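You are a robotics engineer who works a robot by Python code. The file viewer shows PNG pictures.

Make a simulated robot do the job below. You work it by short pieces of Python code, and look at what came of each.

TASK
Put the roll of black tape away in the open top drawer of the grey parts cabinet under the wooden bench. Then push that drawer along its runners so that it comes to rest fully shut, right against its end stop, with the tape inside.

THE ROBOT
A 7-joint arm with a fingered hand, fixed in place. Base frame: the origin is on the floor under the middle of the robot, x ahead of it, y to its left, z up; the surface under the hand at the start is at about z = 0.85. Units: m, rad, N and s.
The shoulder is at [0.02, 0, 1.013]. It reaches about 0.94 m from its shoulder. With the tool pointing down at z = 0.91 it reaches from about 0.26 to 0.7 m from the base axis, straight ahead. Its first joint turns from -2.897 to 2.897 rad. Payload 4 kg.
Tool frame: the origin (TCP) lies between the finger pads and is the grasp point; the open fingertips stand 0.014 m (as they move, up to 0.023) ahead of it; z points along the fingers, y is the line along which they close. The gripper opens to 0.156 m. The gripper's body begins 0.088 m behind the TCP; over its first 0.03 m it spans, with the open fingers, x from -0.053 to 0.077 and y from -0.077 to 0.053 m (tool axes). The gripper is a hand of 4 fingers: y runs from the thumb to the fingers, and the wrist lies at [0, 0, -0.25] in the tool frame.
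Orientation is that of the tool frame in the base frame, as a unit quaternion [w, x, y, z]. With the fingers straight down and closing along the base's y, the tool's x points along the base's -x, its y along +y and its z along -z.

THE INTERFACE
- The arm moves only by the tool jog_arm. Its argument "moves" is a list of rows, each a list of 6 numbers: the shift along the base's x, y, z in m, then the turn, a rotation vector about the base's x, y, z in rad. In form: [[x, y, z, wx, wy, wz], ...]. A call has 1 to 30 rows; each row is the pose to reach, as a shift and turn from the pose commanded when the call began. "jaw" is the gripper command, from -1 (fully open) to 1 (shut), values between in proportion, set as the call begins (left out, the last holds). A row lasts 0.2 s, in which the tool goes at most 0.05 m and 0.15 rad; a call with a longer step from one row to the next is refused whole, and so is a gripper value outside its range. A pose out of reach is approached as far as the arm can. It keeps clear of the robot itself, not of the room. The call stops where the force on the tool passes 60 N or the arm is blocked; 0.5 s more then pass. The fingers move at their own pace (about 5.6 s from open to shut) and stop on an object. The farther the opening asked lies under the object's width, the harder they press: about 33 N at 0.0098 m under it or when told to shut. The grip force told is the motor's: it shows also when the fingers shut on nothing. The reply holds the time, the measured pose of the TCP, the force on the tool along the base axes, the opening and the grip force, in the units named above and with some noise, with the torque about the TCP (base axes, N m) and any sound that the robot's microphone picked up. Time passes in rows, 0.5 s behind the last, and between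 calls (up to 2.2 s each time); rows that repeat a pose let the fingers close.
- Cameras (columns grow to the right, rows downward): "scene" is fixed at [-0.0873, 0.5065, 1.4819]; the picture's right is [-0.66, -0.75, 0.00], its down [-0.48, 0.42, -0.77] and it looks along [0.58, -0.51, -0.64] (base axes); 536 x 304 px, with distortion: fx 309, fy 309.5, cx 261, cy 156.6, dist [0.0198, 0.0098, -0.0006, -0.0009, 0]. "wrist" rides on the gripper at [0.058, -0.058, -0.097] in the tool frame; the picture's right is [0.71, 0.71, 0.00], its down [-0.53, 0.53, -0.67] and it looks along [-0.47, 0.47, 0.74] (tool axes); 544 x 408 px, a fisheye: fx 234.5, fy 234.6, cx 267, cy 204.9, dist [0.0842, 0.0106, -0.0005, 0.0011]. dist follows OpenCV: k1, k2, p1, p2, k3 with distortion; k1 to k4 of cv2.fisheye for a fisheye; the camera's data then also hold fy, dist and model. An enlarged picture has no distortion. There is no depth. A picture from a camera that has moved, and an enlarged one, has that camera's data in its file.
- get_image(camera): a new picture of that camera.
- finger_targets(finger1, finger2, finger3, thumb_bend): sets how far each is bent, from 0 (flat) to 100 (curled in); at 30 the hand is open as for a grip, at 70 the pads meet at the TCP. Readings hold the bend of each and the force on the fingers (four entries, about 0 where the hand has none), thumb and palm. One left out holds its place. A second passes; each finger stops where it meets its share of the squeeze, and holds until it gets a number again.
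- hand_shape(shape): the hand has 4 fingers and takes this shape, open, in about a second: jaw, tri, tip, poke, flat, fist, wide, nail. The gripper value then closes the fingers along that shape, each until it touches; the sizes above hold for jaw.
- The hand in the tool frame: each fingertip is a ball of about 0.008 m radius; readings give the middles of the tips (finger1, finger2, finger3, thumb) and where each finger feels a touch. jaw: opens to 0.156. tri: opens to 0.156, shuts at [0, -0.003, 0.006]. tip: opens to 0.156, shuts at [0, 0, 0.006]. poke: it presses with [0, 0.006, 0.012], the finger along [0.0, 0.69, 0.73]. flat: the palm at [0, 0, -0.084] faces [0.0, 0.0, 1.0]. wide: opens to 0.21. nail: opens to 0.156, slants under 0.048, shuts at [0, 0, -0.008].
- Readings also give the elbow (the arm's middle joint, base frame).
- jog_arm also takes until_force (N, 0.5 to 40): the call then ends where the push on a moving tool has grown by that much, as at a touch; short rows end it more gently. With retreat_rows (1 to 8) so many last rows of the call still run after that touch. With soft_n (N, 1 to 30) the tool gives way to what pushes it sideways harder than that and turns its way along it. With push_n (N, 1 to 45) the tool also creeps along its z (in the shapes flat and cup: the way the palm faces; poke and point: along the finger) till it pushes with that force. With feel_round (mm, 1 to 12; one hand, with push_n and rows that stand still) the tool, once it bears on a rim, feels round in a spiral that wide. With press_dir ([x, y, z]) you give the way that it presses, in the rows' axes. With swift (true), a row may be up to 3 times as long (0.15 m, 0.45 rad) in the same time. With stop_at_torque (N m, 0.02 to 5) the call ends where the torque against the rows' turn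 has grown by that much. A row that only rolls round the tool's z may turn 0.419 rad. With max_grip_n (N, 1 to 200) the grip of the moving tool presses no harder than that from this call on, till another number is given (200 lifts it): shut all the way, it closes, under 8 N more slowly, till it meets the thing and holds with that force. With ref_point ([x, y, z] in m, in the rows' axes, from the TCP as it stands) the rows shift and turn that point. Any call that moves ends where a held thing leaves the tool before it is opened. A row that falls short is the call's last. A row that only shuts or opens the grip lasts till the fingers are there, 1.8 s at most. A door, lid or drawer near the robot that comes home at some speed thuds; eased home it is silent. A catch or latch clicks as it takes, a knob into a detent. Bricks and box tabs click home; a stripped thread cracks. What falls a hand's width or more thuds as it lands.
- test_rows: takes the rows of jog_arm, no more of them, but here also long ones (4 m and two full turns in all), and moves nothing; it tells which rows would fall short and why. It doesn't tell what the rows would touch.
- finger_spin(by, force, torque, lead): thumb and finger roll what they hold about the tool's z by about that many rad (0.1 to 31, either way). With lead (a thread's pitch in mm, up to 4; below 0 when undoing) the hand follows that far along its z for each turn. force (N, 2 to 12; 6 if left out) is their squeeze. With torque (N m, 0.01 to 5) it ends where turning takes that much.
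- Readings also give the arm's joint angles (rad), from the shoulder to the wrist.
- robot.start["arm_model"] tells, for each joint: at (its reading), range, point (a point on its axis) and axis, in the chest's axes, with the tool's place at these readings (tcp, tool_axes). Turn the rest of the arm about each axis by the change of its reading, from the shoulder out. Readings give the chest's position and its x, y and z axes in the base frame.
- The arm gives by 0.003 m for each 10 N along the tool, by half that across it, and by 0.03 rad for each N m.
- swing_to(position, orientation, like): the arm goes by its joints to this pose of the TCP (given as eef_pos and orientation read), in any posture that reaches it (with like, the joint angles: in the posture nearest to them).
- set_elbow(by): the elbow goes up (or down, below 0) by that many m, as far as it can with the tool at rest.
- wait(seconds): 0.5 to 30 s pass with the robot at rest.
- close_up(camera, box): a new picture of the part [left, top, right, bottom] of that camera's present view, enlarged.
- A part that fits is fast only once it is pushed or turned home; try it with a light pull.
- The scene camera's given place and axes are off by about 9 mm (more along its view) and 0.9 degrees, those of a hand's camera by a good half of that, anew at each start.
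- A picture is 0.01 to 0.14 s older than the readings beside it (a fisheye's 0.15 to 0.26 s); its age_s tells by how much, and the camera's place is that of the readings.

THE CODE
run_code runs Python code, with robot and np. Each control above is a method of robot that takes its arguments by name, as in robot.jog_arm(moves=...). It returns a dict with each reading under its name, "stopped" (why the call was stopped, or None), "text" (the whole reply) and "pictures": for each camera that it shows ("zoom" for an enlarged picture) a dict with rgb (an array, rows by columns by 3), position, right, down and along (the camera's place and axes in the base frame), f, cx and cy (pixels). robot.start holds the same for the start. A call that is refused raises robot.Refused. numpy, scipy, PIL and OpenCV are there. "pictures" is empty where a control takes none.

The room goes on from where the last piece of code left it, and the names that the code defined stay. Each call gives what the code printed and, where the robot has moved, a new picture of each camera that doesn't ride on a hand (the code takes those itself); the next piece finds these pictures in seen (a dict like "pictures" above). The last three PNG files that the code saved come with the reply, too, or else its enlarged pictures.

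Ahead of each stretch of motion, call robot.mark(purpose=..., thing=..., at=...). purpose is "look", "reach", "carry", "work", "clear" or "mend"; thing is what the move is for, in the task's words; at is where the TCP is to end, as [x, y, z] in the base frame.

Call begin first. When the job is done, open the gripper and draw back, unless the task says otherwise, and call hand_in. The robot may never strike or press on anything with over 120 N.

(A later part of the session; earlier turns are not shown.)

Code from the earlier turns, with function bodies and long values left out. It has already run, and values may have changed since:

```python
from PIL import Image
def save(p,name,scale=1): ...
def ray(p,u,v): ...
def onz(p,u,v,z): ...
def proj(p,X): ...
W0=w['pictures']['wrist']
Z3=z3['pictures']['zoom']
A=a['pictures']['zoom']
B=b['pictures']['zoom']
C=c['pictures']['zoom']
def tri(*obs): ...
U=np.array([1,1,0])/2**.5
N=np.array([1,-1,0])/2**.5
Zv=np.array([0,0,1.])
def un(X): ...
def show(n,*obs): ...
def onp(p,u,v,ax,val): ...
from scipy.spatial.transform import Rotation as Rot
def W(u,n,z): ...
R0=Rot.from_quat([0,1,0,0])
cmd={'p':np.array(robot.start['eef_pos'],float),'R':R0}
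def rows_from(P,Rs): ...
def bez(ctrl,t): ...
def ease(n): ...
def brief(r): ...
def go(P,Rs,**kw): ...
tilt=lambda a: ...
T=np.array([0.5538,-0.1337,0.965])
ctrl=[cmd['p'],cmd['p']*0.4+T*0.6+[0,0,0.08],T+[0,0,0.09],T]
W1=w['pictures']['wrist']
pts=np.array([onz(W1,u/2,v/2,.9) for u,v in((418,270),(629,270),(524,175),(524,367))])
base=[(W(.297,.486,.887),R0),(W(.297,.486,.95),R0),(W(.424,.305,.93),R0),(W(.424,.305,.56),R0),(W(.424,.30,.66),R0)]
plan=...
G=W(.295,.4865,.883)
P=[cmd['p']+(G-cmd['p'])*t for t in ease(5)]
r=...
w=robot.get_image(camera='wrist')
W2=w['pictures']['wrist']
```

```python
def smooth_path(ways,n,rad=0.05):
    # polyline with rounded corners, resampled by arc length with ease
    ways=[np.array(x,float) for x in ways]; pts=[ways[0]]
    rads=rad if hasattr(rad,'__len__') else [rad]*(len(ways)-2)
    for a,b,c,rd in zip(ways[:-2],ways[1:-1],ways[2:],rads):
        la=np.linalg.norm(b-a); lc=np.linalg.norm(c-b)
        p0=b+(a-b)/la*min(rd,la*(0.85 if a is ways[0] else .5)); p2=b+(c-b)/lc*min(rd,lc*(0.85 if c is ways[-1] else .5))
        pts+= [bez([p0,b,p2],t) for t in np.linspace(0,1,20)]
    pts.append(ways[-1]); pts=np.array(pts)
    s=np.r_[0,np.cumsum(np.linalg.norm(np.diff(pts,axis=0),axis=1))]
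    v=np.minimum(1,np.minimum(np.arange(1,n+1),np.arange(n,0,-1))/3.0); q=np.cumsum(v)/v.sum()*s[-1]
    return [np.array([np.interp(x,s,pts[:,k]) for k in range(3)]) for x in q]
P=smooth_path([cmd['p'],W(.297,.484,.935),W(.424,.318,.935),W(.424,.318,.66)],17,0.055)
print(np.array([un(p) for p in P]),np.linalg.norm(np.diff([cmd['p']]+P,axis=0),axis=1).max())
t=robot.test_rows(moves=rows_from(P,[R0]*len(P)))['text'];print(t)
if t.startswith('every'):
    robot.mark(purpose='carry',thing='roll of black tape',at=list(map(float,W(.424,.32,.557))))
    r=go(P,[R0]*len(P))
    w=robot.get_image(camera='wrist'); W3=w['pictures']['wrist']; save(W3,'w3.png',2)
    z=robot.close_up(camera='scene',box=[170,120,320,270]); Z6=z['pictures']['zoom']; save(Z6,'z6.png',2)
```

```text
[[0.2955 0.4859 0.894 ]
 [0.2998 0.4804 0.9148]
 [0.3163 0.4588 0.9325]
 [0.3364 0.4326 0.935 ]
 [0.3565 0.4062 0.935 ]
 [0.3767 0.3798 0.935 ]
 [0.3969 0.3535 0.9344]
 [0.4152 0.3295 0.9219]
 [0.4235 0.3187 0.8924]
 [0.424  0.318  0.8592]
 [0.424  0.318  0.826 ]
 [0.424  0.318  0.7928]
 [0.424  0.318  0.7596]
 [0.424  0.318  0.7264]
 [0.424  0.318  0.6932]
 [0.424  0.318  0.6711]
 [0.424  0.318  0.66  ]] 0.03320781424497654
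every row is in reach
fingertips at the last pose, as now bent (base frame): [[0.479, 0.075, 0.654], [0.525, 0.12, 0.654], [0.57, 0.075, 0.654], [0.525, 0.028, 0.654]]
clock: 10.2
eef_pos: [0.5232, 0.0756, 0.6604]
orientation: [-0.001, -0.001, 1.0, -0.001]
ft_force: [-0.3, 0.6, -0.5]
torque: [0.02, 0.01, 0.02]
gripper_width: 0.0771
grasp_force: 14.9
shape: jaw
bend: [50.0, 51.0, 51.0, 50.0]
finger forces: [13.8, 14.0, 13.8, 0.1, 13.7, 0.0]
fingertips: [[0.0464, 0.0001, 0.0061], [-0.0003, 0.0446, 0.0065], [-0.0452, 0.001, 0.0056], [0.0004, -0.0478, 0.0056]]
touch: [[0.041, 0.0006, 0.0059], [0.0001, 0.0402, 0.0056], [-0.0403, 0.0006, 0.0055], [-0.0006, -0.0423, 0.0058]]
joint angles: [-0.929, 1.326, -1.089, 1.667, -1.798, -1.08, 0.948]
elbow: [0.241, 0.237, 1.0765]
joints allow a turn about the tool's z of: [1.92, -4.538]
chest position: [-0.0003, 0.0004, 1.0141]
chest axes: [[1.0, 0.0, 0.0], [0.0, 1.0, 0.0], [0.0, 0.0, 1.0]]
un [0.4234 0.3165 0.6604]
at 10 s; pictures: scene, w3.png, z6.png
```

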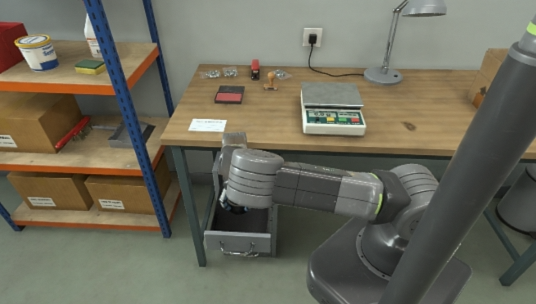

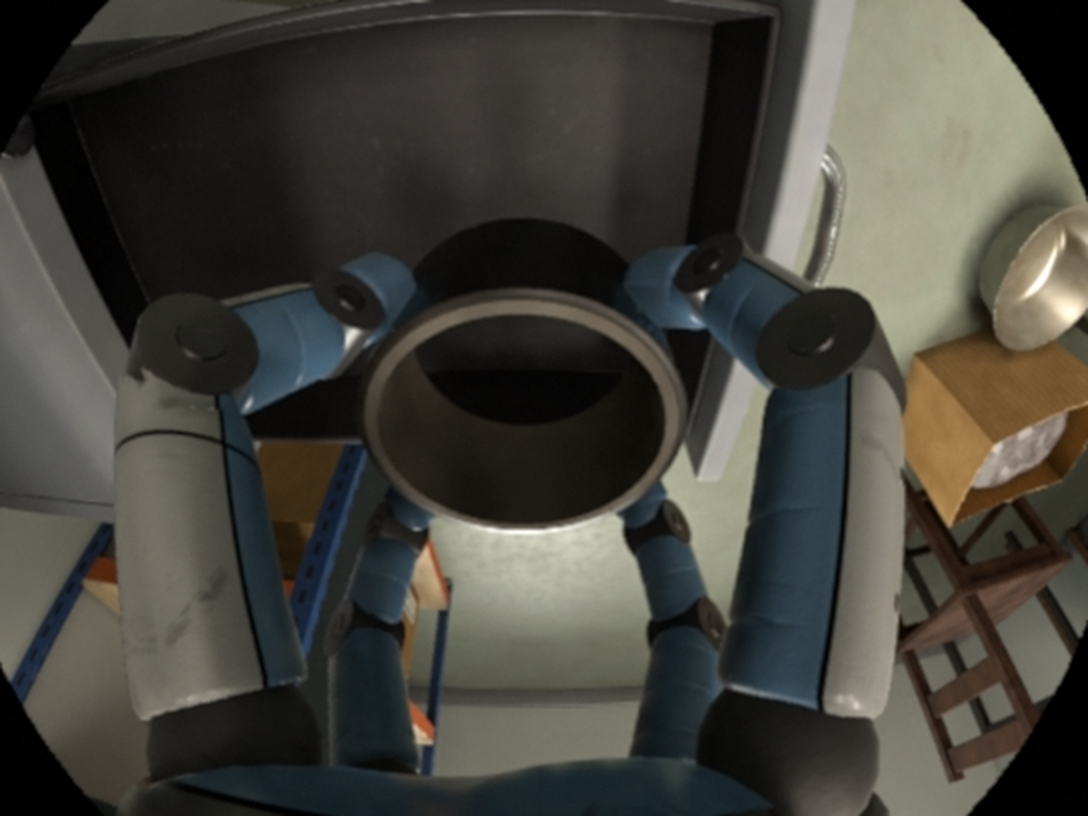

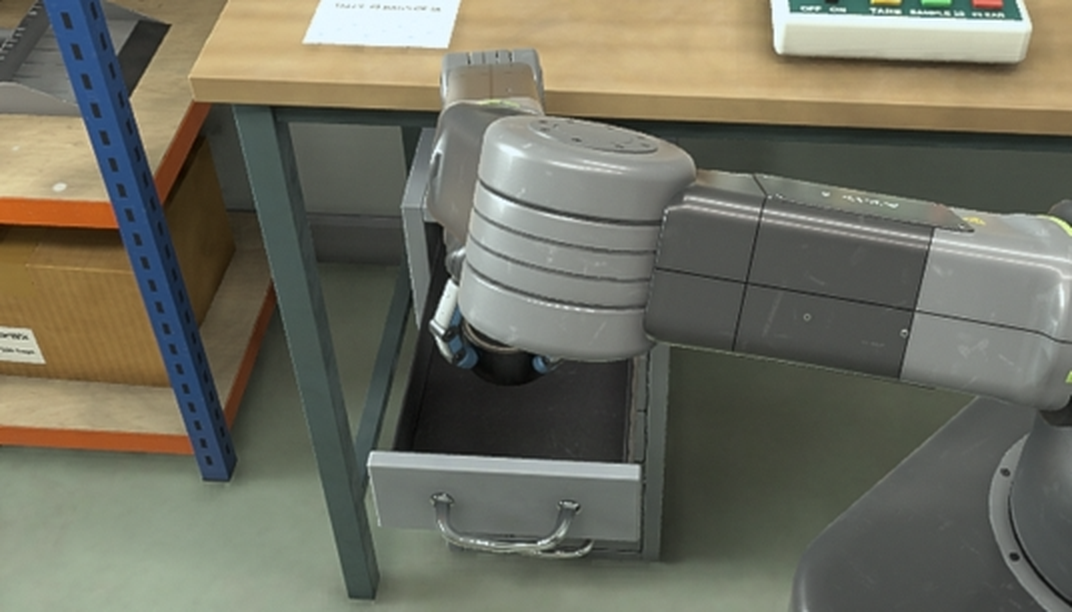

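```python
show('FL outer',(A,628/2,1007/2),(W3,721/2,479/2),(Z3,102/2,221/2))
show('FL inner',(A,580/2,1007/2),(W3,697/2,479/2),(Z3,109/2,183/2))
show('rim r',(A,703/2,316/2),(W3,775/2,14/2))
for z in (.52,.525,.53): print(z,'floor',un(onz(W3,712/2,28/2,z)),un(onz(W3,688/2,240/2,z)),un(onz(W3,520/2,371/2,z)),un(onz(W3,72/2,108/2,z)),un(onz(W3,147/2,300/2,z)))
print('rim',[un(onz(W3,u/2,v/2,.585)) for u,v in((775,14),(500,10),(300,40),(260,440),(355,440))])
print('handle',[un(onz(W3,u/2,v/2,.564)) for u,v in((846,195),(836,245),(820,283))])
print('cab top edge',[un(onz(W3,u/2,v/2,.628)) for u,v in((0,175),(110,385))])
```

```text
FL outer [0.5287 0.226  0.6049] un [0.5337 0.214  0.6049] [0.0041, 0.0045, 0.0015]
FL inner [0.5388 0.2165 0.6045] un [0.5341 0.2279 0.6045] [0.004, 0.0048, 0.0019]
rim r [0.3945 0.0632 0.5822] un [0.3237 0.2343 0.5822] [0.0028, 0.0028]
0.52 floor [0.3274 0.238  0.52  ] [0.4322 0.2341 0.52  ] [0.5215 0.3251 0.52  ] [0.3328 0.5701 0.52  ] [0.4579 0.5716 0.52  ]
0.525 floor [0.3277 0.2396 0.525 ] [0.4303 0.2359 0.525 ] [0.5177 0.3249 0.525 ] [0.333  0.5647 0.525 ] [0.4554 0.5662 0.525 ]
0.53 floor [0.3281 0.2413 0.53  ] [0.4284 0.2376 0.53  ] [0.5139 0.3248 0.53  ] [0.3332 0.5594 0.53  ] [0.453  0.5608 0.53  ]
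rim [array([0.3238, 0.2386, 0.585 ]), array([0.3297, 0.3271, 0.585 ]), array([0.3328, 0.3936, 0.585 ]), array([0.5198, 0.4734, 0.585 ]), array([0.5183, 0.4133, 0.585 ])]
handle [array([0.3874, 0.179 , 0.564 ]), array([0.4114, 0.1758, 0.564 ]), array([0.4317, 0.1774, 0.564 ])]
cab top edge [array([0.3493, 0.5006, 0.628 ]), array([0.4435, 0.5012, 0.628 ])]
at 10 s; pictures: none, as the robot has not moved
```

```python
G=W(.424,.320,.570)
P=[cmd['p']+(G-cmd['p'])*t for t in ease(5)]
robot.mark(purpose='carry',thing='roll of black tape',at=list(map(float,W(.424,.32,.553))))
r=go(P,[R0]*5)
if r['stopped'] is None and np.linalg.norm(r['ft_force'])<3:
    P=[W(.424,.32,z) for z in np.arange(.566,.541,-.004)]
    r=go(P,[R0]*len(P),until_force=2.5)
w=robot.get_image(camera='wrist'); W4=w['pictures']['wrist']; save(W4,'w4.png',2)
z=robot.close_up(camera='scene',box=[170,120,320,270]); Z6=z['pictures']['zoom']; save(Z6,'z6.png',2)
```

```text
clock: 11.6
eef_pos: [0.5255, 0.0743, 0.5698]
orientation: [-0.001, -0.001, 1.0, -0.001]
ft_force: [1.0, -0.3, 0.2]
torque: [0.0, 0.01, 0.04]
gripper_width: 0.0771
grasp_force: 15.1
shape: jaw
bend: [50.0, 51.0, 51.0, 50.0]
finger forces: [13.8, 14.1, 13.7, 0.0, 13.7, 0.0]
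fingertips: [[0.0464, 0.0001, 0.0061], [-0.0003, 0.0446, 0.0065], [-0.0452, 0.001, 0.0056], [0.0004, -0.0478, 0.0056]]
touch: [[0.041, -0.0001, 0.0057], [-0.0001, 0.0394, 0.006], [-0.0395, 0.0005, 0.0059], [0.0003, -0.0421, 0.0061]]
joint angles: [-0.852, 1.485, -0.974, 1.55, -1.688, -0.977, 0.934]
elbow: [0.2591, 0.2277, 1.0207]
joints allow a turn about the tool's z of: [1.92, -4.014]
chest position: [-0.0003, 0.0004, 1.0141]
chest axes: [[1.0, 0.0, 0.0], [0.0, 1.0, 0.0], [0.0, 0.0, 1.0]]
un [0.4241 0.319  0.5698]
clock: 13.7
eef_pos: [0.5255, 0.0743, 0.5473]
orientation: [-0.001, -0.001, 1.0, -0.001]
ft_force: [0.4, 1.4, 0.5]
torque: [0.03, 0.03, 0.02]
gripper_width: 0.0772
grasp_force: 15.0
shape: jaw
bend: [50.0, 51.0, 51.0, 50.0]
finger forces: [14.3, 14.3, 14.3, 0.1, 13.7, 0.0]
fingertips: [[0.0464, 0.0001, 0.0061], [-0.0003, 0.0446, 0.0065], [-0.0452, 0.001, 0.0056], [0.0004, -0.0478, 0.0056]]
touch: [[0.041, 0.0005, 0.0059], [0.0009, 0.0399, 0.0058], [-0.0399, 0.0016, 0.0061], [-0.0005, -0.0422, 0.0063]]
joint angles: [-0.833, 1.525, -0.946, 1.508, -1.672, -0.951, 0.941]
elbow: [0.2621, 0.2215, 1.0069]
joints allow a turn about the tool's z of: [1.92, -4.014]
chest position: [-0.0003, 0.0004, 1.0141]
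chest axes: [[1.0, 0.0, 0.0], [0.0, 1.0, 0.0], [0.0, 0.0, 1.0]]
stopped in row 7: the force on the tool changed by as much as was asked; the commanded pose now lies on the row's line, as far along as the tool got
un [0.4241 0.319  0.5473]
at 14 s; pictures: scene, w4.png, z6.png
```

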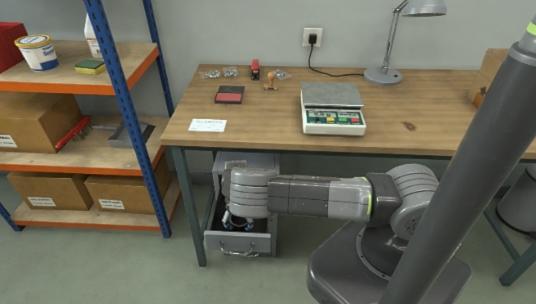

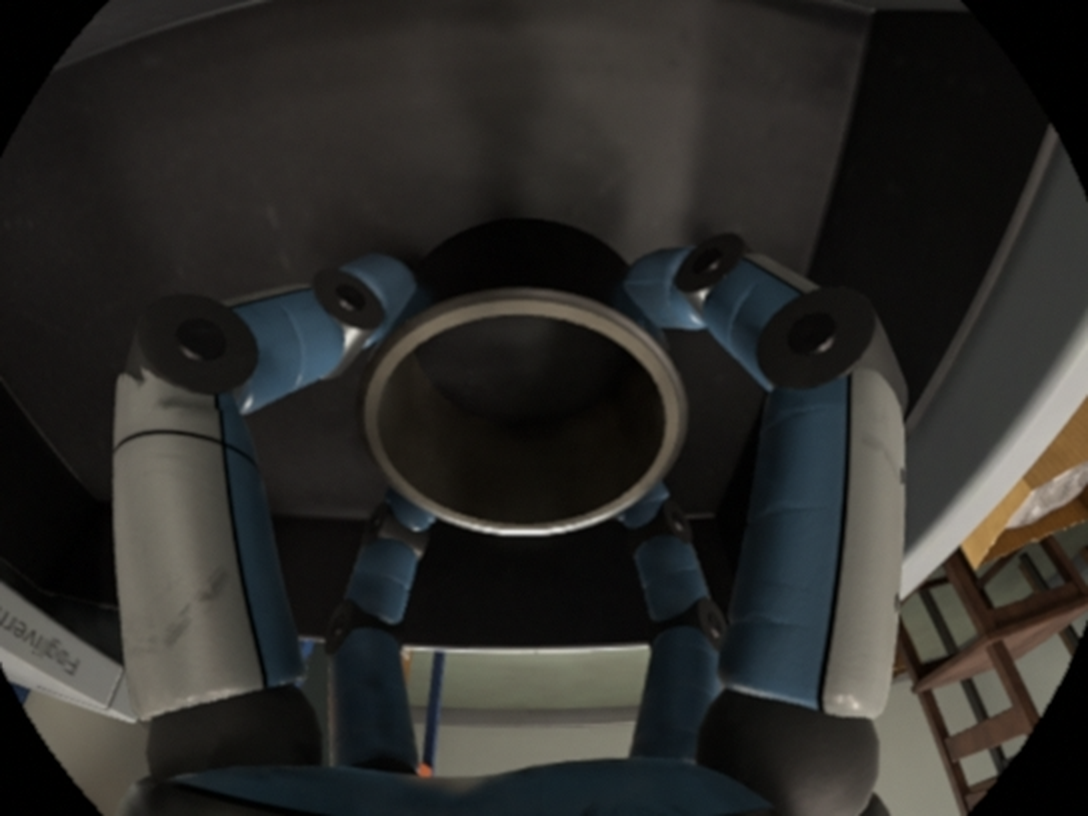

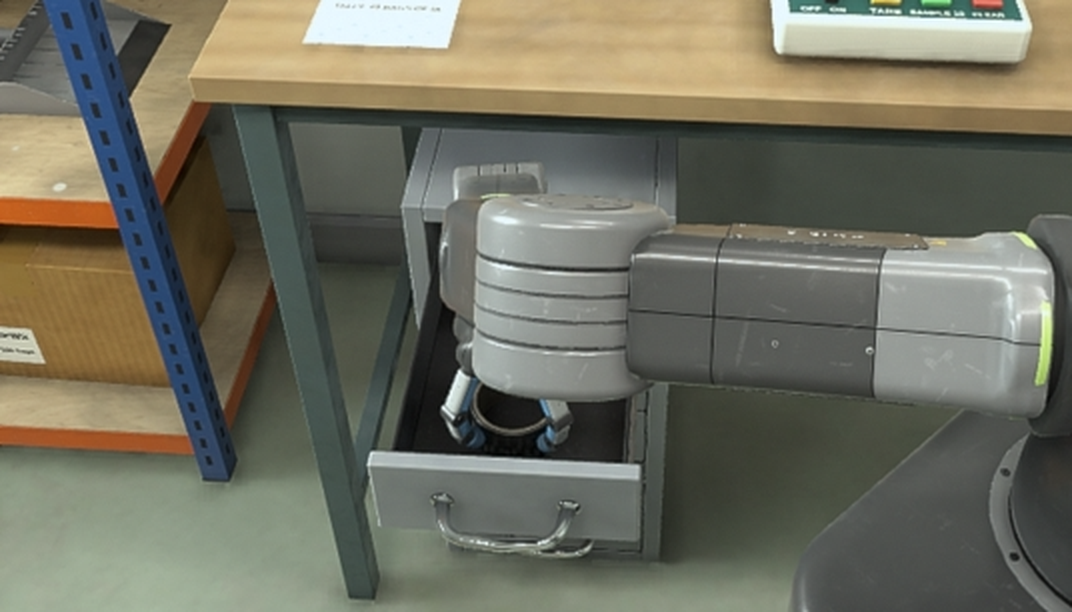

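```python
show('floor corner R',(W3,712/2,26/2),(W4,873/2,12/2))
show('floor corner L',(A,513/2,802/2),(W4,716/2,516/2))
for z in (.505,.51,.515,.52): print(z,un(onz(W3,520/2,371/2,z)),un(onz(W4,360/2,519/2,z)),un(onz(W4,700/2,517/2,z)))
cmd['p']=W(.424,.32,.5473); cmd['R']=R0
def pre_path(a,zp=0.545,n0=.135,n=16,uu=.42):
    P=smooth_path([W(.424,.32,.62),W(.424,.315,.665),W(uu,n0,.655),W(uu,n0,zp)],n,0.05)
    Rs=[tilt(a*t) for t in ease(n)]
    return P,Rs
for a in (25,30,35,38):
    P,Rs=pre_path(a)
    print(a,robot.test_rows(moves=rows_from([W(.424,.32,.62)]+P+[W(.42,.3,.545),W(.42,.47,.545)],[R0]+Rs+[tilt(45),tilt(45)]))['text'].split('\n')[0])
# finger joints in the tool frame from the wrist picture: finger planes are x=0 / y=0
tcp=np.array(r['eef_pos'])
def tool(X): return R0.inv().apply(X-tcp)
for nm,(u,v) in dict(pip=(812,333),dip=(708,262),tip=(650,280)).items():
    o,d=ray(W4,(u+10)/2,v/2); 
    for off in (0,-.008,-.012):
        X=o+d*((tcp[1]+off)-o[1])/d[1]; print(nm,off,tool(X))
print('apron',[un(onp(Z6,u/2,v/2,N,.44)) for u,v in((300,122),(800,141))], 'top underside',un(onp(Z6,300/2,108/2,N,.421)))
```

```text
floor corner R [0.4007 0.0594 0.5284] un [0.3254 0.2413 0.5284] [0.0018, 0.0018]
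floor corner L [0.538  0.2211 0.5074] un [0.5368 0.2241 0.5074] [0.0008, 0.0008]
0.505 [0.5329 0.3257 0.505 ] [0.5426 0.41   0.505 ] [0.5401 0.2307 0.505 ]
0.51 [0.5291 0.3255 0.51  ] [0.5353 0.4066 0.51  ] [0.5328 0.2339 0.51  ]
0.515 [0.5253 0.3253 0.515 ] [0.528  0.4033 0.515 ] [0.5256 0.2371 0.515 ]
0.52 [0.5215 0.3251 0.52  ] [0.5206 0.3999 0.52  ] [0.5184 0.2402 0.52  ]
25 every row is in reach
30 every row is in reach
35 every row is in reach
38 every row is in reach
pip 0 [ 0.0665  0.     -0.0369]
pip -0.008 [ 0.0655 -0.008  -0.045 ]
pip -0.012 [ 0.0651 -0.012  -0.049 ]
dip 0 [ 0.0594  0.     -0.0005]
dip -0.008 [ 0.0594 -0.008  -0.0136]
dip -0.012 [ 0.0594 -0.012  -0.0202]
tip 0 [0.0456 0.     0.0091]
tip -0.008 [ 0.0475 -0.008  -0.0053]
tip -0.012 [ 0.0485 -0.012  -0.0125]
apron [array([0.6207, 0.44  , 0.7896]), array([0.1817, 0.44  , 0.7919])] top underside [0.6111 0.421  0.8202]
at 14 s; pictures: scene
```

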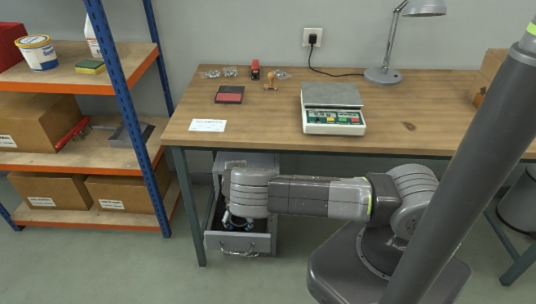

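```python
robot.mark(purpose='clear',thing='roll of black tape',at=list(map(float,W(.424,.32,.615))))
r=go([cmd['p']],[R0],jaw=-0.28)
if r['stopped'] is None and r['gripper_width']>0.093:
    G=W(.424,.32,.615)
    P=[cmd['p']+(G-cmd['p'])*t for t in ease(4)]
    r=go(P,[R0]*4)
w=robot.get_image(camera='wrist'); W5=w['pictures']['wrist']; save(W5,'w5.png',2)
z=robot.close_up(camera='scene',box=[170,120,320,270]); Z6=z['pictures']['zoom']; save(Z6,'z6.png',2)
```

```text
clock: 15.0
eef_pos: [0.527, 0.0735, 0.5471]
orientation: [-0.001, -0.001, 1.0, -0.001]
ft_force: [-0.5, -0.4, -0.4]
mean force: [-0.02, 0.05, 0.46]
torque: [-0.01, -0.04, 0.0]
gripper_width: 0.0987
grasp_force: 0.1
shape: jaw
bend: [45.0, 44.0, 45.0, 45.0]
finger forces: [0.1, 0.0, 0.0, 0.0, 0.0, 0.0]
fingertips: [[0.0573, -0.0003, 0.0061], [-0.0005, 0.0576, 0.0057], [-0.0573, 0.0, 0.0064], [0.0, -0.0577, 0.0059]]
joint angles: [-0.829, 1.527, -0.946, 1.504, -1.672, -0.951, 0.941]
elbow: [0.2627, 0.2223, 1.0096]
joints allow a turn about the tool's z of: [1.92, -4.014]
chest position: [-0.0003, 0.0004, 1.0141]
chest axes: [[1.0, 0.0, 0.0], [0.0, 1.0, 0.0], [0.0, 0.0, 1.0]]
un [0.4246 0.3207 0.5471]
clock: 16.3
eef_pos: [0.5265, 0.0734, 0.6144]
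orientation: [0.0, -0.001, 1.0, -0.001]
ft_force: [0.3, 0.1, 0.1]
torque: [-0.02, -0.01, 0.0]
gripper_width: 0.099
grasp_force: 0.0
shape: jaw
bend: [45.0, 44.0, 45.0, 45.0]
finger forces: [0.0, 0.1, 0.0, 0.0, 0.0, 0.0]
fingertips: [[0.0573, -0.0003, 0.0061], [-0.0005, 0.0576, 0.0057], [-0.0573, 0.0, 0.0064], [0.0, -0.0577, 0.0059]]
joint angles: [-0.881, 1.396, -1.018, 1.614, -1.749, -1.018, 0.937]
elbow: [0.2506, 0.2281, 1.048]
joints allow a turn about the tool's z of: [1.92, -4.538]
chest position: [-0.0003, 0.0004, 1.0141]
chest axes: [[1.0, 0.0, 0.0], [0.0, 1.0, 0.0], [0.0, 0.0, 1.0]]
un [0.4242 0.3204 0.6144]
at 16 s; pictures: scene, w5.png, z6.png
```

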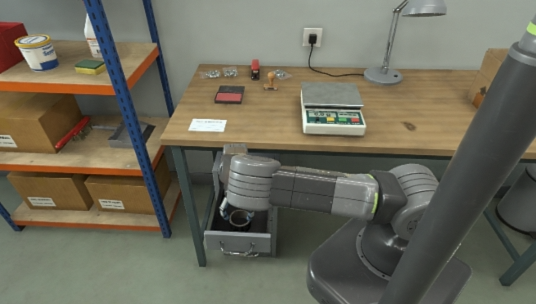

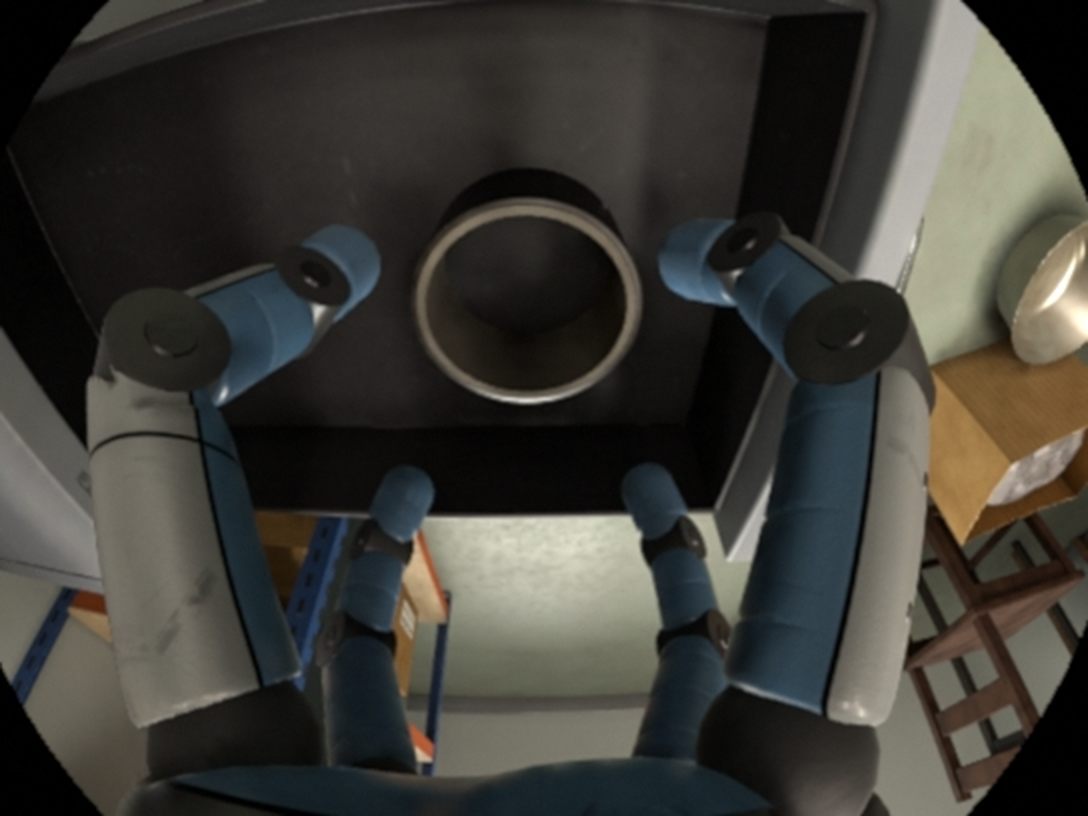

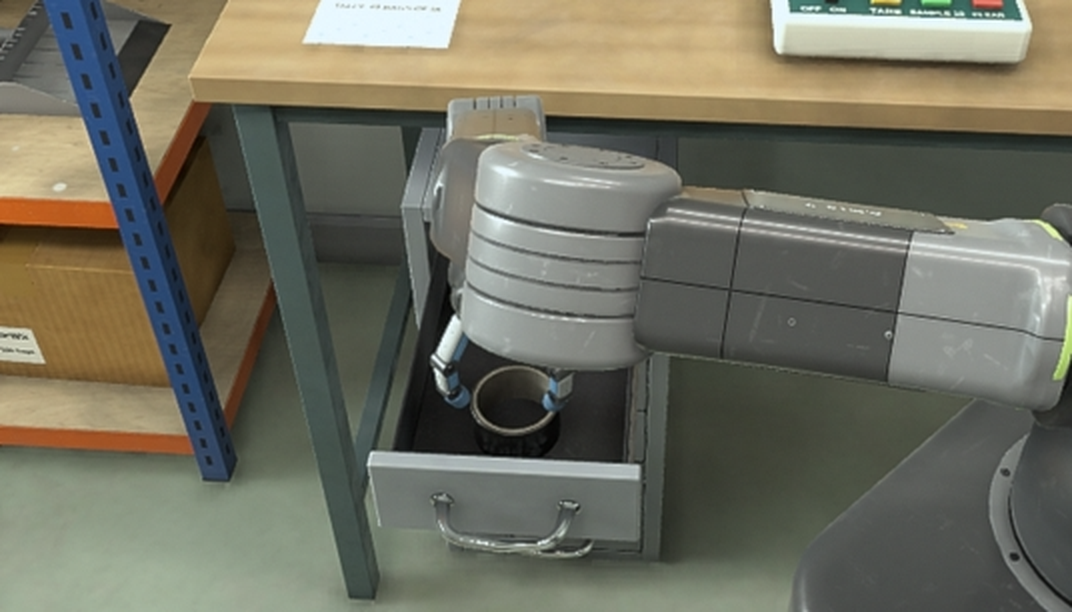

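```python
M=robot.start['arm_model']; CH=np.array([0,0,1.0135])
def fk(q):
    Rm=Rot.identity(); t=np.zeros(3); pts=[];axs=[]
    for i in range(7):
        p=Rm.apply(M['point'][i])+t; a=Rm.apply(M['axis'][i]); pts.append(p+CH); axs.append(a)
        Ri=Rot.from_rotvec(a*(q[i]-M['at'][i])); Rm=Ri*Rm; t=Ri.apply(t-p)+p
    return Rm.apply(M['tcp'])+t+CH, Rm*Rot.from_matrix(np.array(M['tool_axes']).T), np.array(pts), np.array(axs)
def ik(q,p,R):
    q=np.array(q,float)
    for _ in range(60):
        x,Rx,pts,axs=fk(q); e=np.r_[p-x,(R*Rx.inv()).as_rotvec()]
        if np.linalg.norm(e)<1e-5: break
        J=np.vstack([np.cross(axs,x-pts).T,axs.T]); dq=np.linalg.pinv(J)@e; q+=dq*min(1,0.05/np.abs(dq).max())
    return q
q=[-0.529, 1.045, -1.335, 1.47, -2.124, -1.417, 0.735]
for p in smooth_path([W(.295,.4865,.883),W(.297,.484,.935),W(.424,.318,.935),W(.424,.318,.66)],17,0.055): q=ik(q,p,R0)
print('model check',q,fk(q)[2][3],'seen [0.241,0.237,1.0765]')
S=seen['scene']; save(S,'s.png',2.5)
def plane(a,b):
    o,d1=ray(S,*a);_,d2=ray(S,*b);n=np.cross(d1,d2);n/=np.linalg.norm(n); return o,n*np.sign(n[0]),d1,d2
oL,nL,dL1,dL2=plane((950/2.5,755/2.5),(1268/2.5,140/2.5)); oR,nR,dR1,dR2=plane((1062/2.5,755/2.5),(1338/2.5,340/2.5))
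ax=np.cross(nL,nR);ax/=np.linalg.norm(ax);print('planes',nL,nR,'axis',ax,'angle',np.degrees(np.arccos(nL@nR)))
q0=r['joint angles']
for a in (0,10,20,30,35,40):
    P=smooth_path([cmd['p'],W(.424,.315,.655),W(.42,.135,.65),W(.42,.135,.535)],20,0.05); q=q0; out=[]
    for p,t in zip(P,ease(20)):
        q=ik(q,p,tilt(a*t)); e=fk(q)[2][3]; out.append(((e-oL)@nL,e))
    k=int(np.argmin([o[0] for o in out])); print(a,k,out[k],out[-1],q)
```

```text
model check [-0.9186  1.32   -1.0782  1.6642 -1.8059 -1.0711  0.9488] [0.2402 0.2342 1.0772] seen [0.241,0.237,1.0765]
planes [ 0.9846  0.175  -0.0004] [ 0.9991  0.0404 -0.0152] axis [-0.0194  0.1072 -0.9941] angle 7.809740736244031
0 12 (np.float64(0.1707426260145023), array([0.1229, 0.2985, 1.1015])) (np.float64(0.19430658612765248), array([0.1463, 0.3015, 1.0374])) [-1.2577  1.4196 -0.8216  1.8293 -1.5343 -0.8102  1.0441]
10 13 (np.float64(0.13981526404269093), array([0.089 , 0.3126, 1.0837])) (np.float64(0.15321644522542277), array([0.1018, 0.3172, 1.0252])) [-1.4041  1.4596 -0.8496  1.8579 -1.5547 -0.6859  1.1838]
20 14 (np.float64(0.10593676059499223), array([0.0526, 0.3236, 1.0543])) (np.float64(0.10801934165942109), array([0.0544, 0.3257, 1.0006])) [-1.5539  1.538  -0.8841  1.8553 -1.639  -0.6014  1.4051]
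30 19 (np.float64(0.05910884010063359), array([0.0051, 0.3232, 0.9609])) (np.float64(0.05910884010063359), array([0.0051, 0.3232, 0.9609])) [-1.7097  1.6647 -0.9345  1.8215 -1.7763 -0.59    1.6995]
35 19 (np.float64(0.03544155735539903), array([-0.0177,  0.3164,  0.9368])) (np.float64(0.03544155735539903), array([-0.0177,  0.3164,  0.9368])) [-1.7858  1.743  -0.9638  1.7933 -1.85   -0.6145  1.8543]
40 19 (np.float64(0.01436264592975824), array([-0.0373,  0.3062,  0.9117])) (np.float64(0.01436264592975824), array([-0.0373,  0.3062,  0.9117])) [-1.8564  1.8258 -0.9931  1.7577 -1.921  -0.6548  2.0031]
at 16 s; pictures: s.png
```

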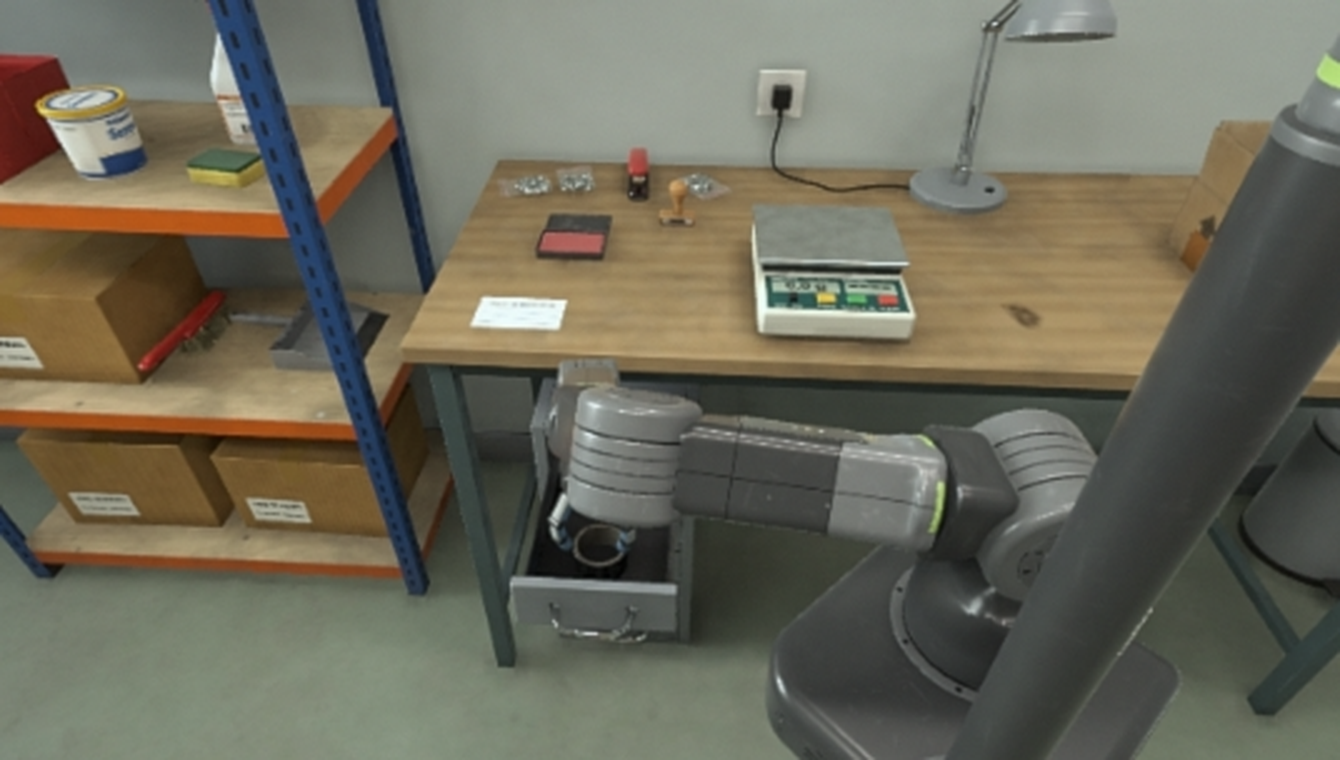

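```python
for z in (.68,.72,.76,.80):
    print(z,[onz(S,u/2.5,v/2.5,z)[:2] for u,v in((775,655),(920,520),(1178,675),(891,610),(965,700),(840,758))])
from PIL import ImageDraw
im=Image.fromarray(np.asarray(W0['rgb']).astype(np.uint8)).resize((1088,816)); d=ImageDraw.Draw(im)
for D,col in((.15,'red'),(.25,'yellow'),(.35,'cyan'),(.42,'magenta')):
    X=[[-0.0873+0.108*D,0.5065-0.994*D,z] for z in np.arange(0,1.3,.05)]
    for (u,v),x in zip(proj(W0,X)*2,X):
        if (np.array(x)-W0['position'])@W0['along']>0: d.ellipse([u-2,v-2,u+2,v+2],fill=col)
im.save('w0p.png')
z=robot.close_up(camera='scene',box=[300,0,536,304]); Z7=z['pictures']['zoom']; save(Z7,'z7.png',2.5)
print({k:v for k,v in Z7.items() if k!='rgb'})
```

```text
0.68 [array([0.1938, 0.073 ]), array([ 0.2014, -0.228 ]), array([-0.1169, -0.2498]), array([ 0.1422, -0.0787]), array([ 0.0209, -0.0432]), array([0.0708, 0.1107])]
0.72 [array([0.1798, 0.0946]), array([ 0.187 , -0.1913]), array([-0.1154, -0.2121]), array([ 0.1307, -0.0495]), array([ 0.0155, -0.0158]), array([0.0629, 0.1305])]
0.76 [array([0.1658, 0.1162]), array([ 0.1726, -0.1547]), array([-0.114 , -0.1744]), array([ 0.1193, -0.0203]), array([0.0101, 0.0116]), array([0.055 , 0.1502])]
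0.8 [array([0.1517, 0.1378]), array([ 0.1582, -0.1181]), array([-0.1125, -0.1366]), array([0.1078, 0.0089]), array([0.0047, 0.039 ]), array([0.0471, 0.17  ])]
{'position': array([-0.0873,  0.5065,  1.4819]), 'right': array([-0.658, -0.753,  0.   ]), 'down': array([-0.4784,  0.418 , -0.7723]), 'along': array([ 0.5815, -0.5082, -0.6353]), 'f': 313.6, 'cx': 258.1, 'cy': 157.5, 'age_s': 0.082}
at 16 s; pictures: w0p.png, z7.png
```

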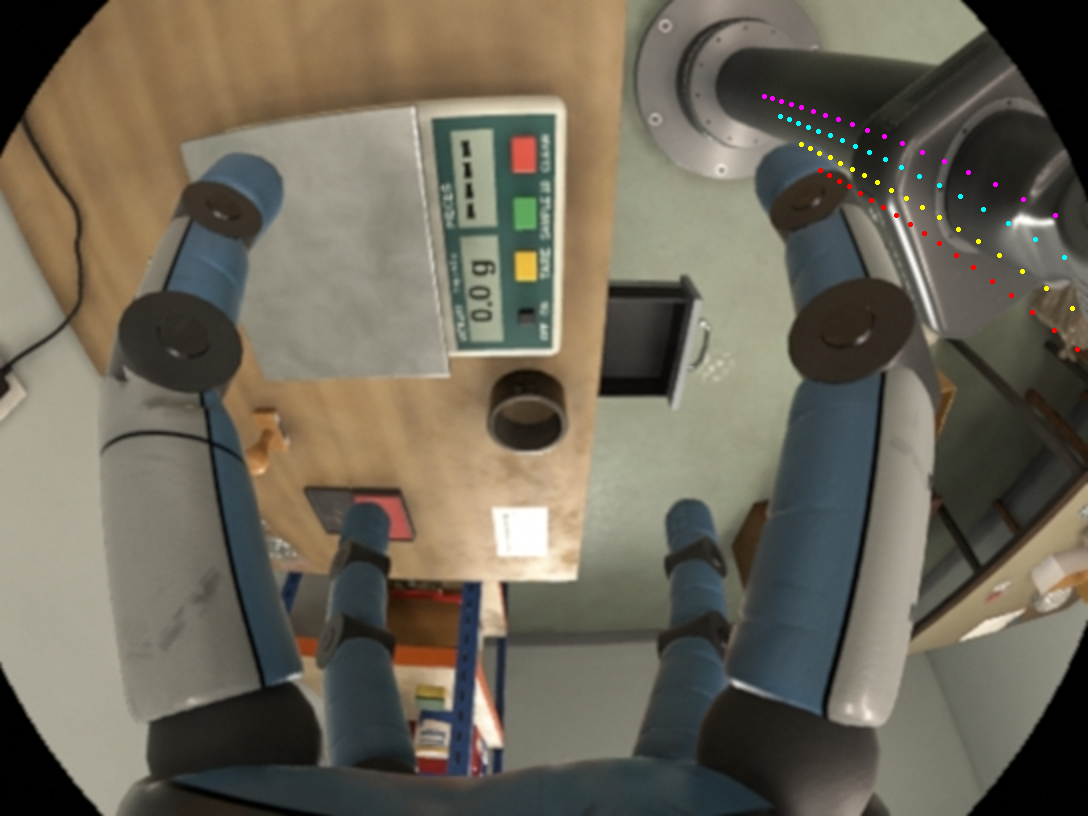

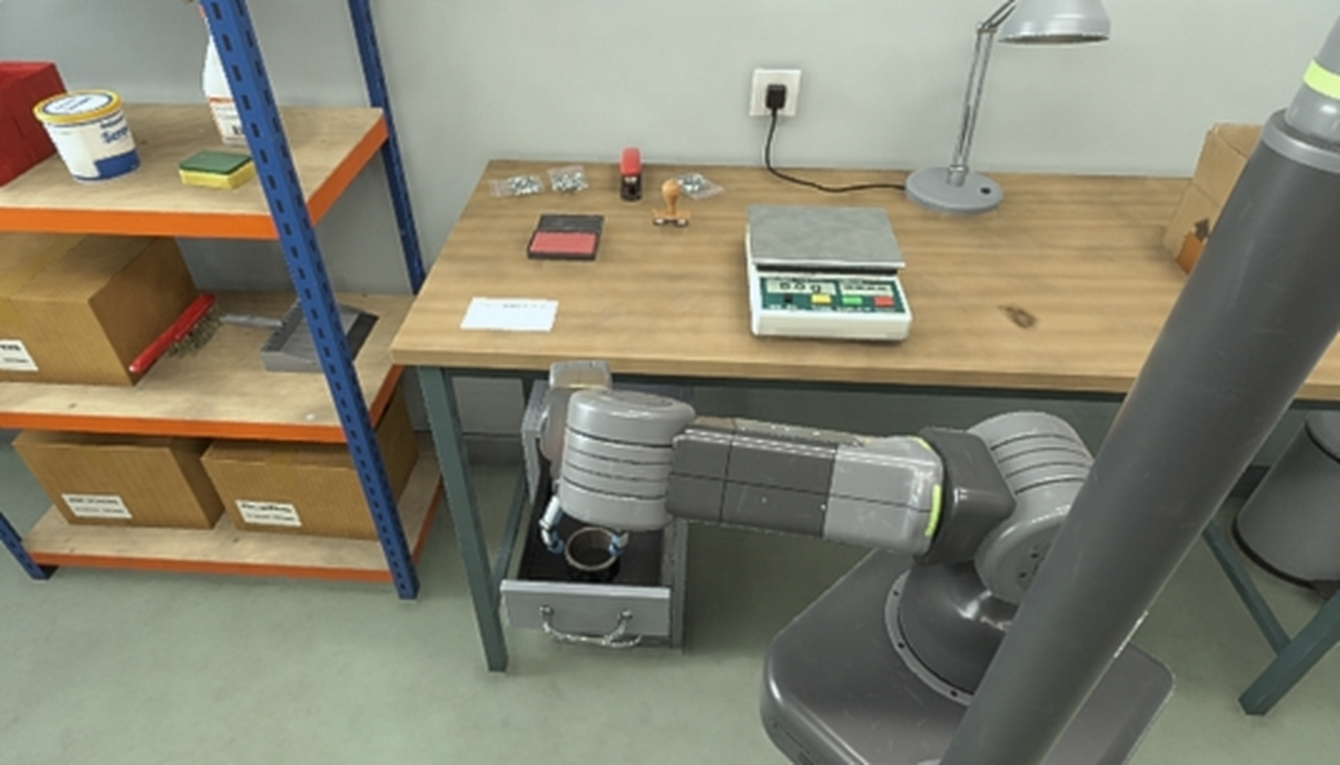

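```python
c_tool=0.036*np.array([-1,-1,0])/2**.5+np.array([0,0,-.022])
def push_pose(nh,a,zh=.561,uu=.421):
    R=tilt(a); return W(uu,nh,zh)-R.apply(c_tool),R
G,RG=push_pose(.155,16)
n=19
P=smooth_path([cmd['p'],W(.424,.312,.658),W(.421,G@N,.652),G],n,0.06)
Rs=[tilt(16*t) for t in ease(n)]
print(np.array([un(p) for p in P]))
ext=[push_pose(x,a) for x,a in((.25,23),(.35,30),(.43,35),(.49,35))]
t=robot.test_rows(moves=rows_from(P+[e[0] for e in ext],Rs+[e[1] for e in ext]))['text'];print(t)
if t.startswith('every'):
    robot.mark(purpose='reach',thing='top drawer of the grey parts cabinet',at=list(map(float,G)))
    r=go(P,Rs,jaw=1)
    w=robot.get_image(camera='wrist'); W6=w['pictures']['wrist']; save(W6,'w6.png',2)
    z=robot.close_up(camera='scene',box=[170,150,320,300]); Z6=z['pictures']['zoom']; save(Z6,'z6.png',2)
```

```text
[[0.424  0.3189 0.6211]
 [0.424  0.3149 0.6327]
 [0.4238 0.3025 0.6462]
 [0.4236 0.2854 0.6532]
 [0.4233 0.2671 0.6559]
 [0.423  0.2486 0.6559]
 [0.4227 0.23   0.6553]
 [0.4224 0.2115 0.6548]
 [0.4221 0.193  0.6542]
 [0.4218 0.1745 0.6529]
 [0.4215 0.1567 0.6479]
 [0.4212 0.1415 0.6375]
 [0.4211 0.1316 0.622 ]
 [0.421  0.1271 0.6041]
 [0.421  0.1265 0.5855]
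 [0.421  0.1265 0.567 ]
 [0.421  0.1265 0.5485]
 [0.421  0.1265 0.5361]
 [0.421  0.1265 0.5299]]
every row is in reach
fingertips at the last pose, as now bent (base frame): [[0.583, -0.044, 0.494], [0.64, 0.014, 0.494], [0.687, -0.034, 0.541], [0.629, -0.092, 0.541]]
clock: 20.6
eef_pos: [0.3872, 0.2075, 0.5292]
orientation: [0.097, 0.002, 0.99, -0.099]
ft_force: [-0.6, 0.1, 0.5]
torque: [0.02, 0.02, 0.0]
gripper_width: 0.0
grasp_force: 2.9
shape: jaw
bend: [68.0, 70.0, 68.0, 70.0]
finger forces: [0.1, 0.1, 0.0, 0.0, 0.0, 0.0]
fingertips: [[0.0111, -0.0003, 0.007], [0.0006, 0.0069, 0.0069], [-0.0098, 0.0005, 0.0089], [-0.0001, -0.0079, 0.0071]]
joint angles: [-1.511, 1.513, -0.864, 1.848, -1.6, -0.63, 1.34]
elbow: [0.0672, 0.326, 1.007]
joints allow a turn about the tool's z of: [1.571, -4.363]
chest position: [-0.0003, 0.0004, 1.0141]
chest axes: [[1.0, 0.0, 0.0], [0.0, 1.0, 0.0], [0.0, 0.0, 1.0]]
un [0.4205 0.1271 0.5292]
at 21 s; pictures: scene, w6.png, z6.png
```

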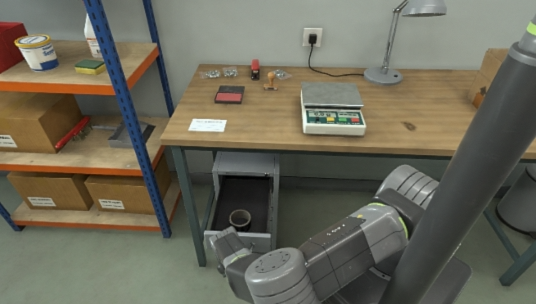

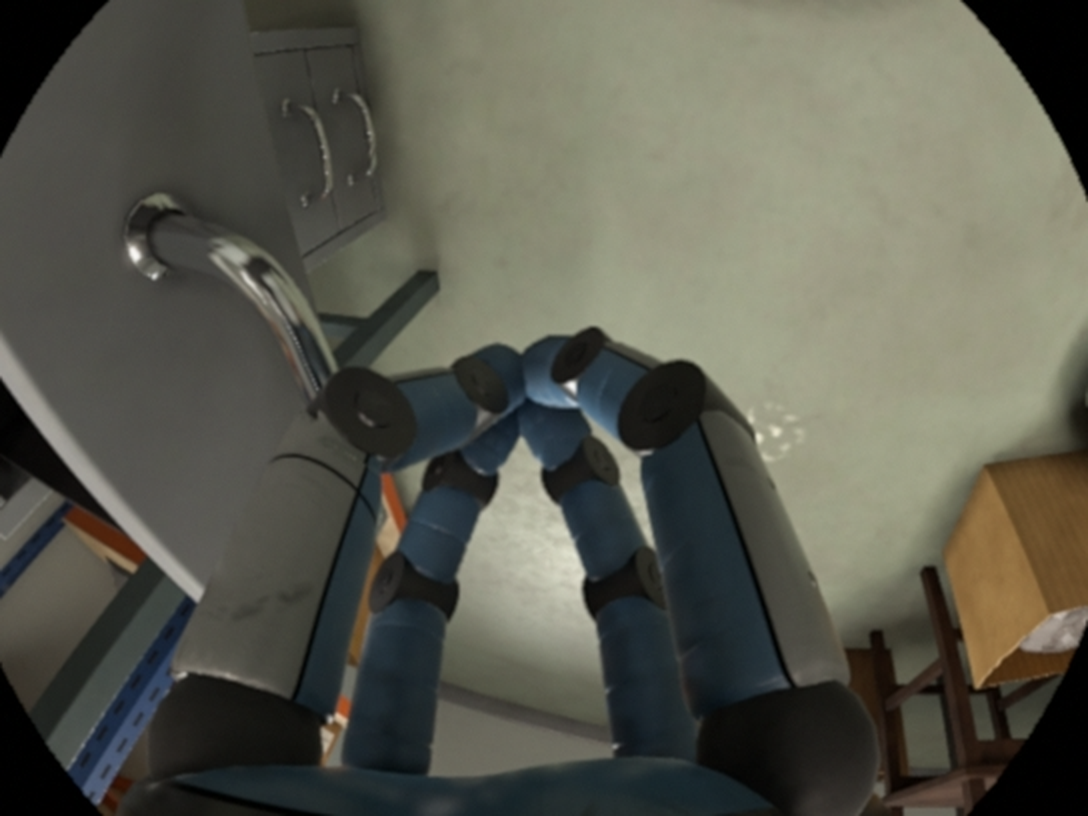

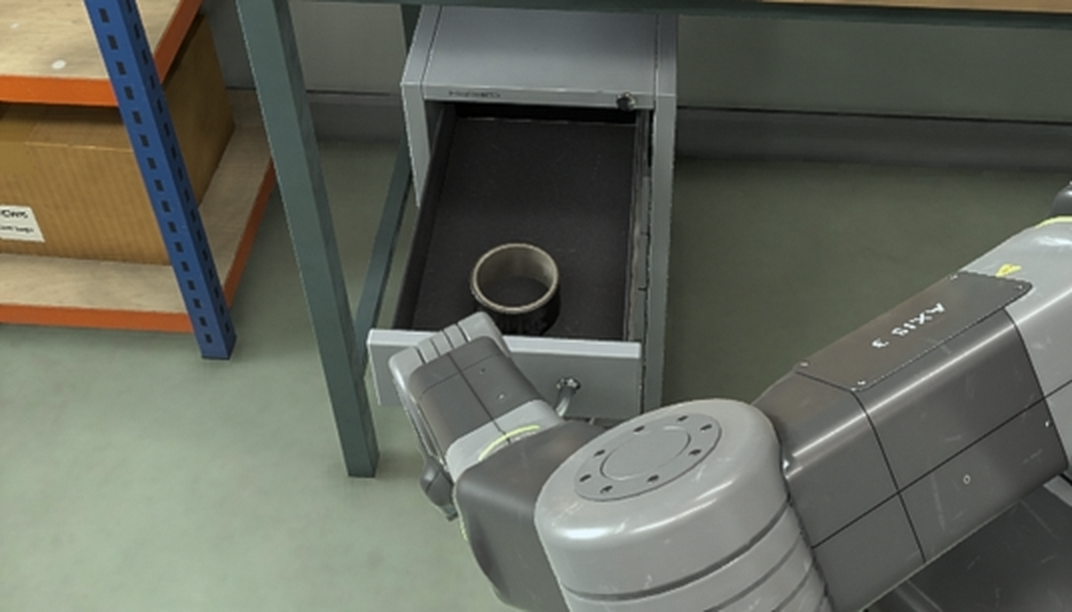

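```python
show('handle root R',(W6,155/2,237/2),(Z3,655/2,338/2))
n=24
v=np.minimum(1,np.minimum((np.arange(1,n+1)+1)/8.0,np.arange(n,0,-1)/5.0)); s=np.cumsum(v)/v.sum()
pp=[push_pose(.155+(.44-.155)*t,16+19*min(1,t/0.9),uu=.421+.002*t) for t in s]
P=[x[0] for x in pp]; Rs=[x[1] for x in pp]
print(np.diff(s).max()*.285/.2,'m/s')
t=robot.test_rows(moves=rows_from(P,Rs))['text'];print(t)
if t.startswith('every'):
    robot.mark(purpose='work',thing='top drawer of the grey parts cabinet',at=list(map(float,push_pose(.475,35,uu=.423)[0])))
    r=go(P,Rs)
    w=robot.get_image(camera='wrist'); W7=w['pictures']['wrist']; save(W7,'w7.png',2)
    z=robot.close_up(camera='scene',box=[185,130,305,230]); Z6=z['pictures']['zoom']; save(Z6,'z6.png',2)
```

```text
handle root R [0.4199 0.1022 0.5474] un [0.3692 0.2246 0.5474] [0.0016, 0.0016]
0.0735483870967742 m/s
every row is in reach
fingertips at the last pose, as now bent (base frame): [[0.592, -0.003, 0.513], [0.602, 0.004, 0.514], [0.611, -0.002, 0.52], [0.6, -0.01, 0.52]]
clock: 25.8
eef_pos: [0.5972, 0.0024, 0.5213]
orientation: [0.213, -0.002, 0.953, -0.213]
ft_force: [-2.1, 1.5, -0.9]
torque: [-0.06, -0.07, 0.07]
gripper_width: 0.004
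grasp_force: 2.4
shape: jaw
bend: [69.0, 70.0, 70.0, 69.0]
finger forces: [0.1, 0.0, 2.4, 0.0, 0.1, 0.0]
fingertips: [[0.0113, -0.001, 0.0062], [0.0011, 0.007, 0.0066], [-0.0084, 0.0009, 0.0057], [0.0002, -0.0084, 0.0055]]
touch: [-, -, [-0.0353, -0.0067, -0.0143], -]
joint angles: [-0.988, 1.801, -1.04, 1.459, -1.634, -0.438, 1.183]
elbow: [0.2205, 0.2418, 0.9194]
joints allow a turn about the tool's z of: [1.745, -4.887]
chest position: [-0.0003, 0.0004, 1.0141]
chest axes: [[1.0, 0.0, 0.0], [0.0, 1.0, 0.0], [0.0, 0.0, 1.0]]
un [0.424  0.4206 0.5213]
at 26 s; pictures: scene, w7.png, z6.png
```

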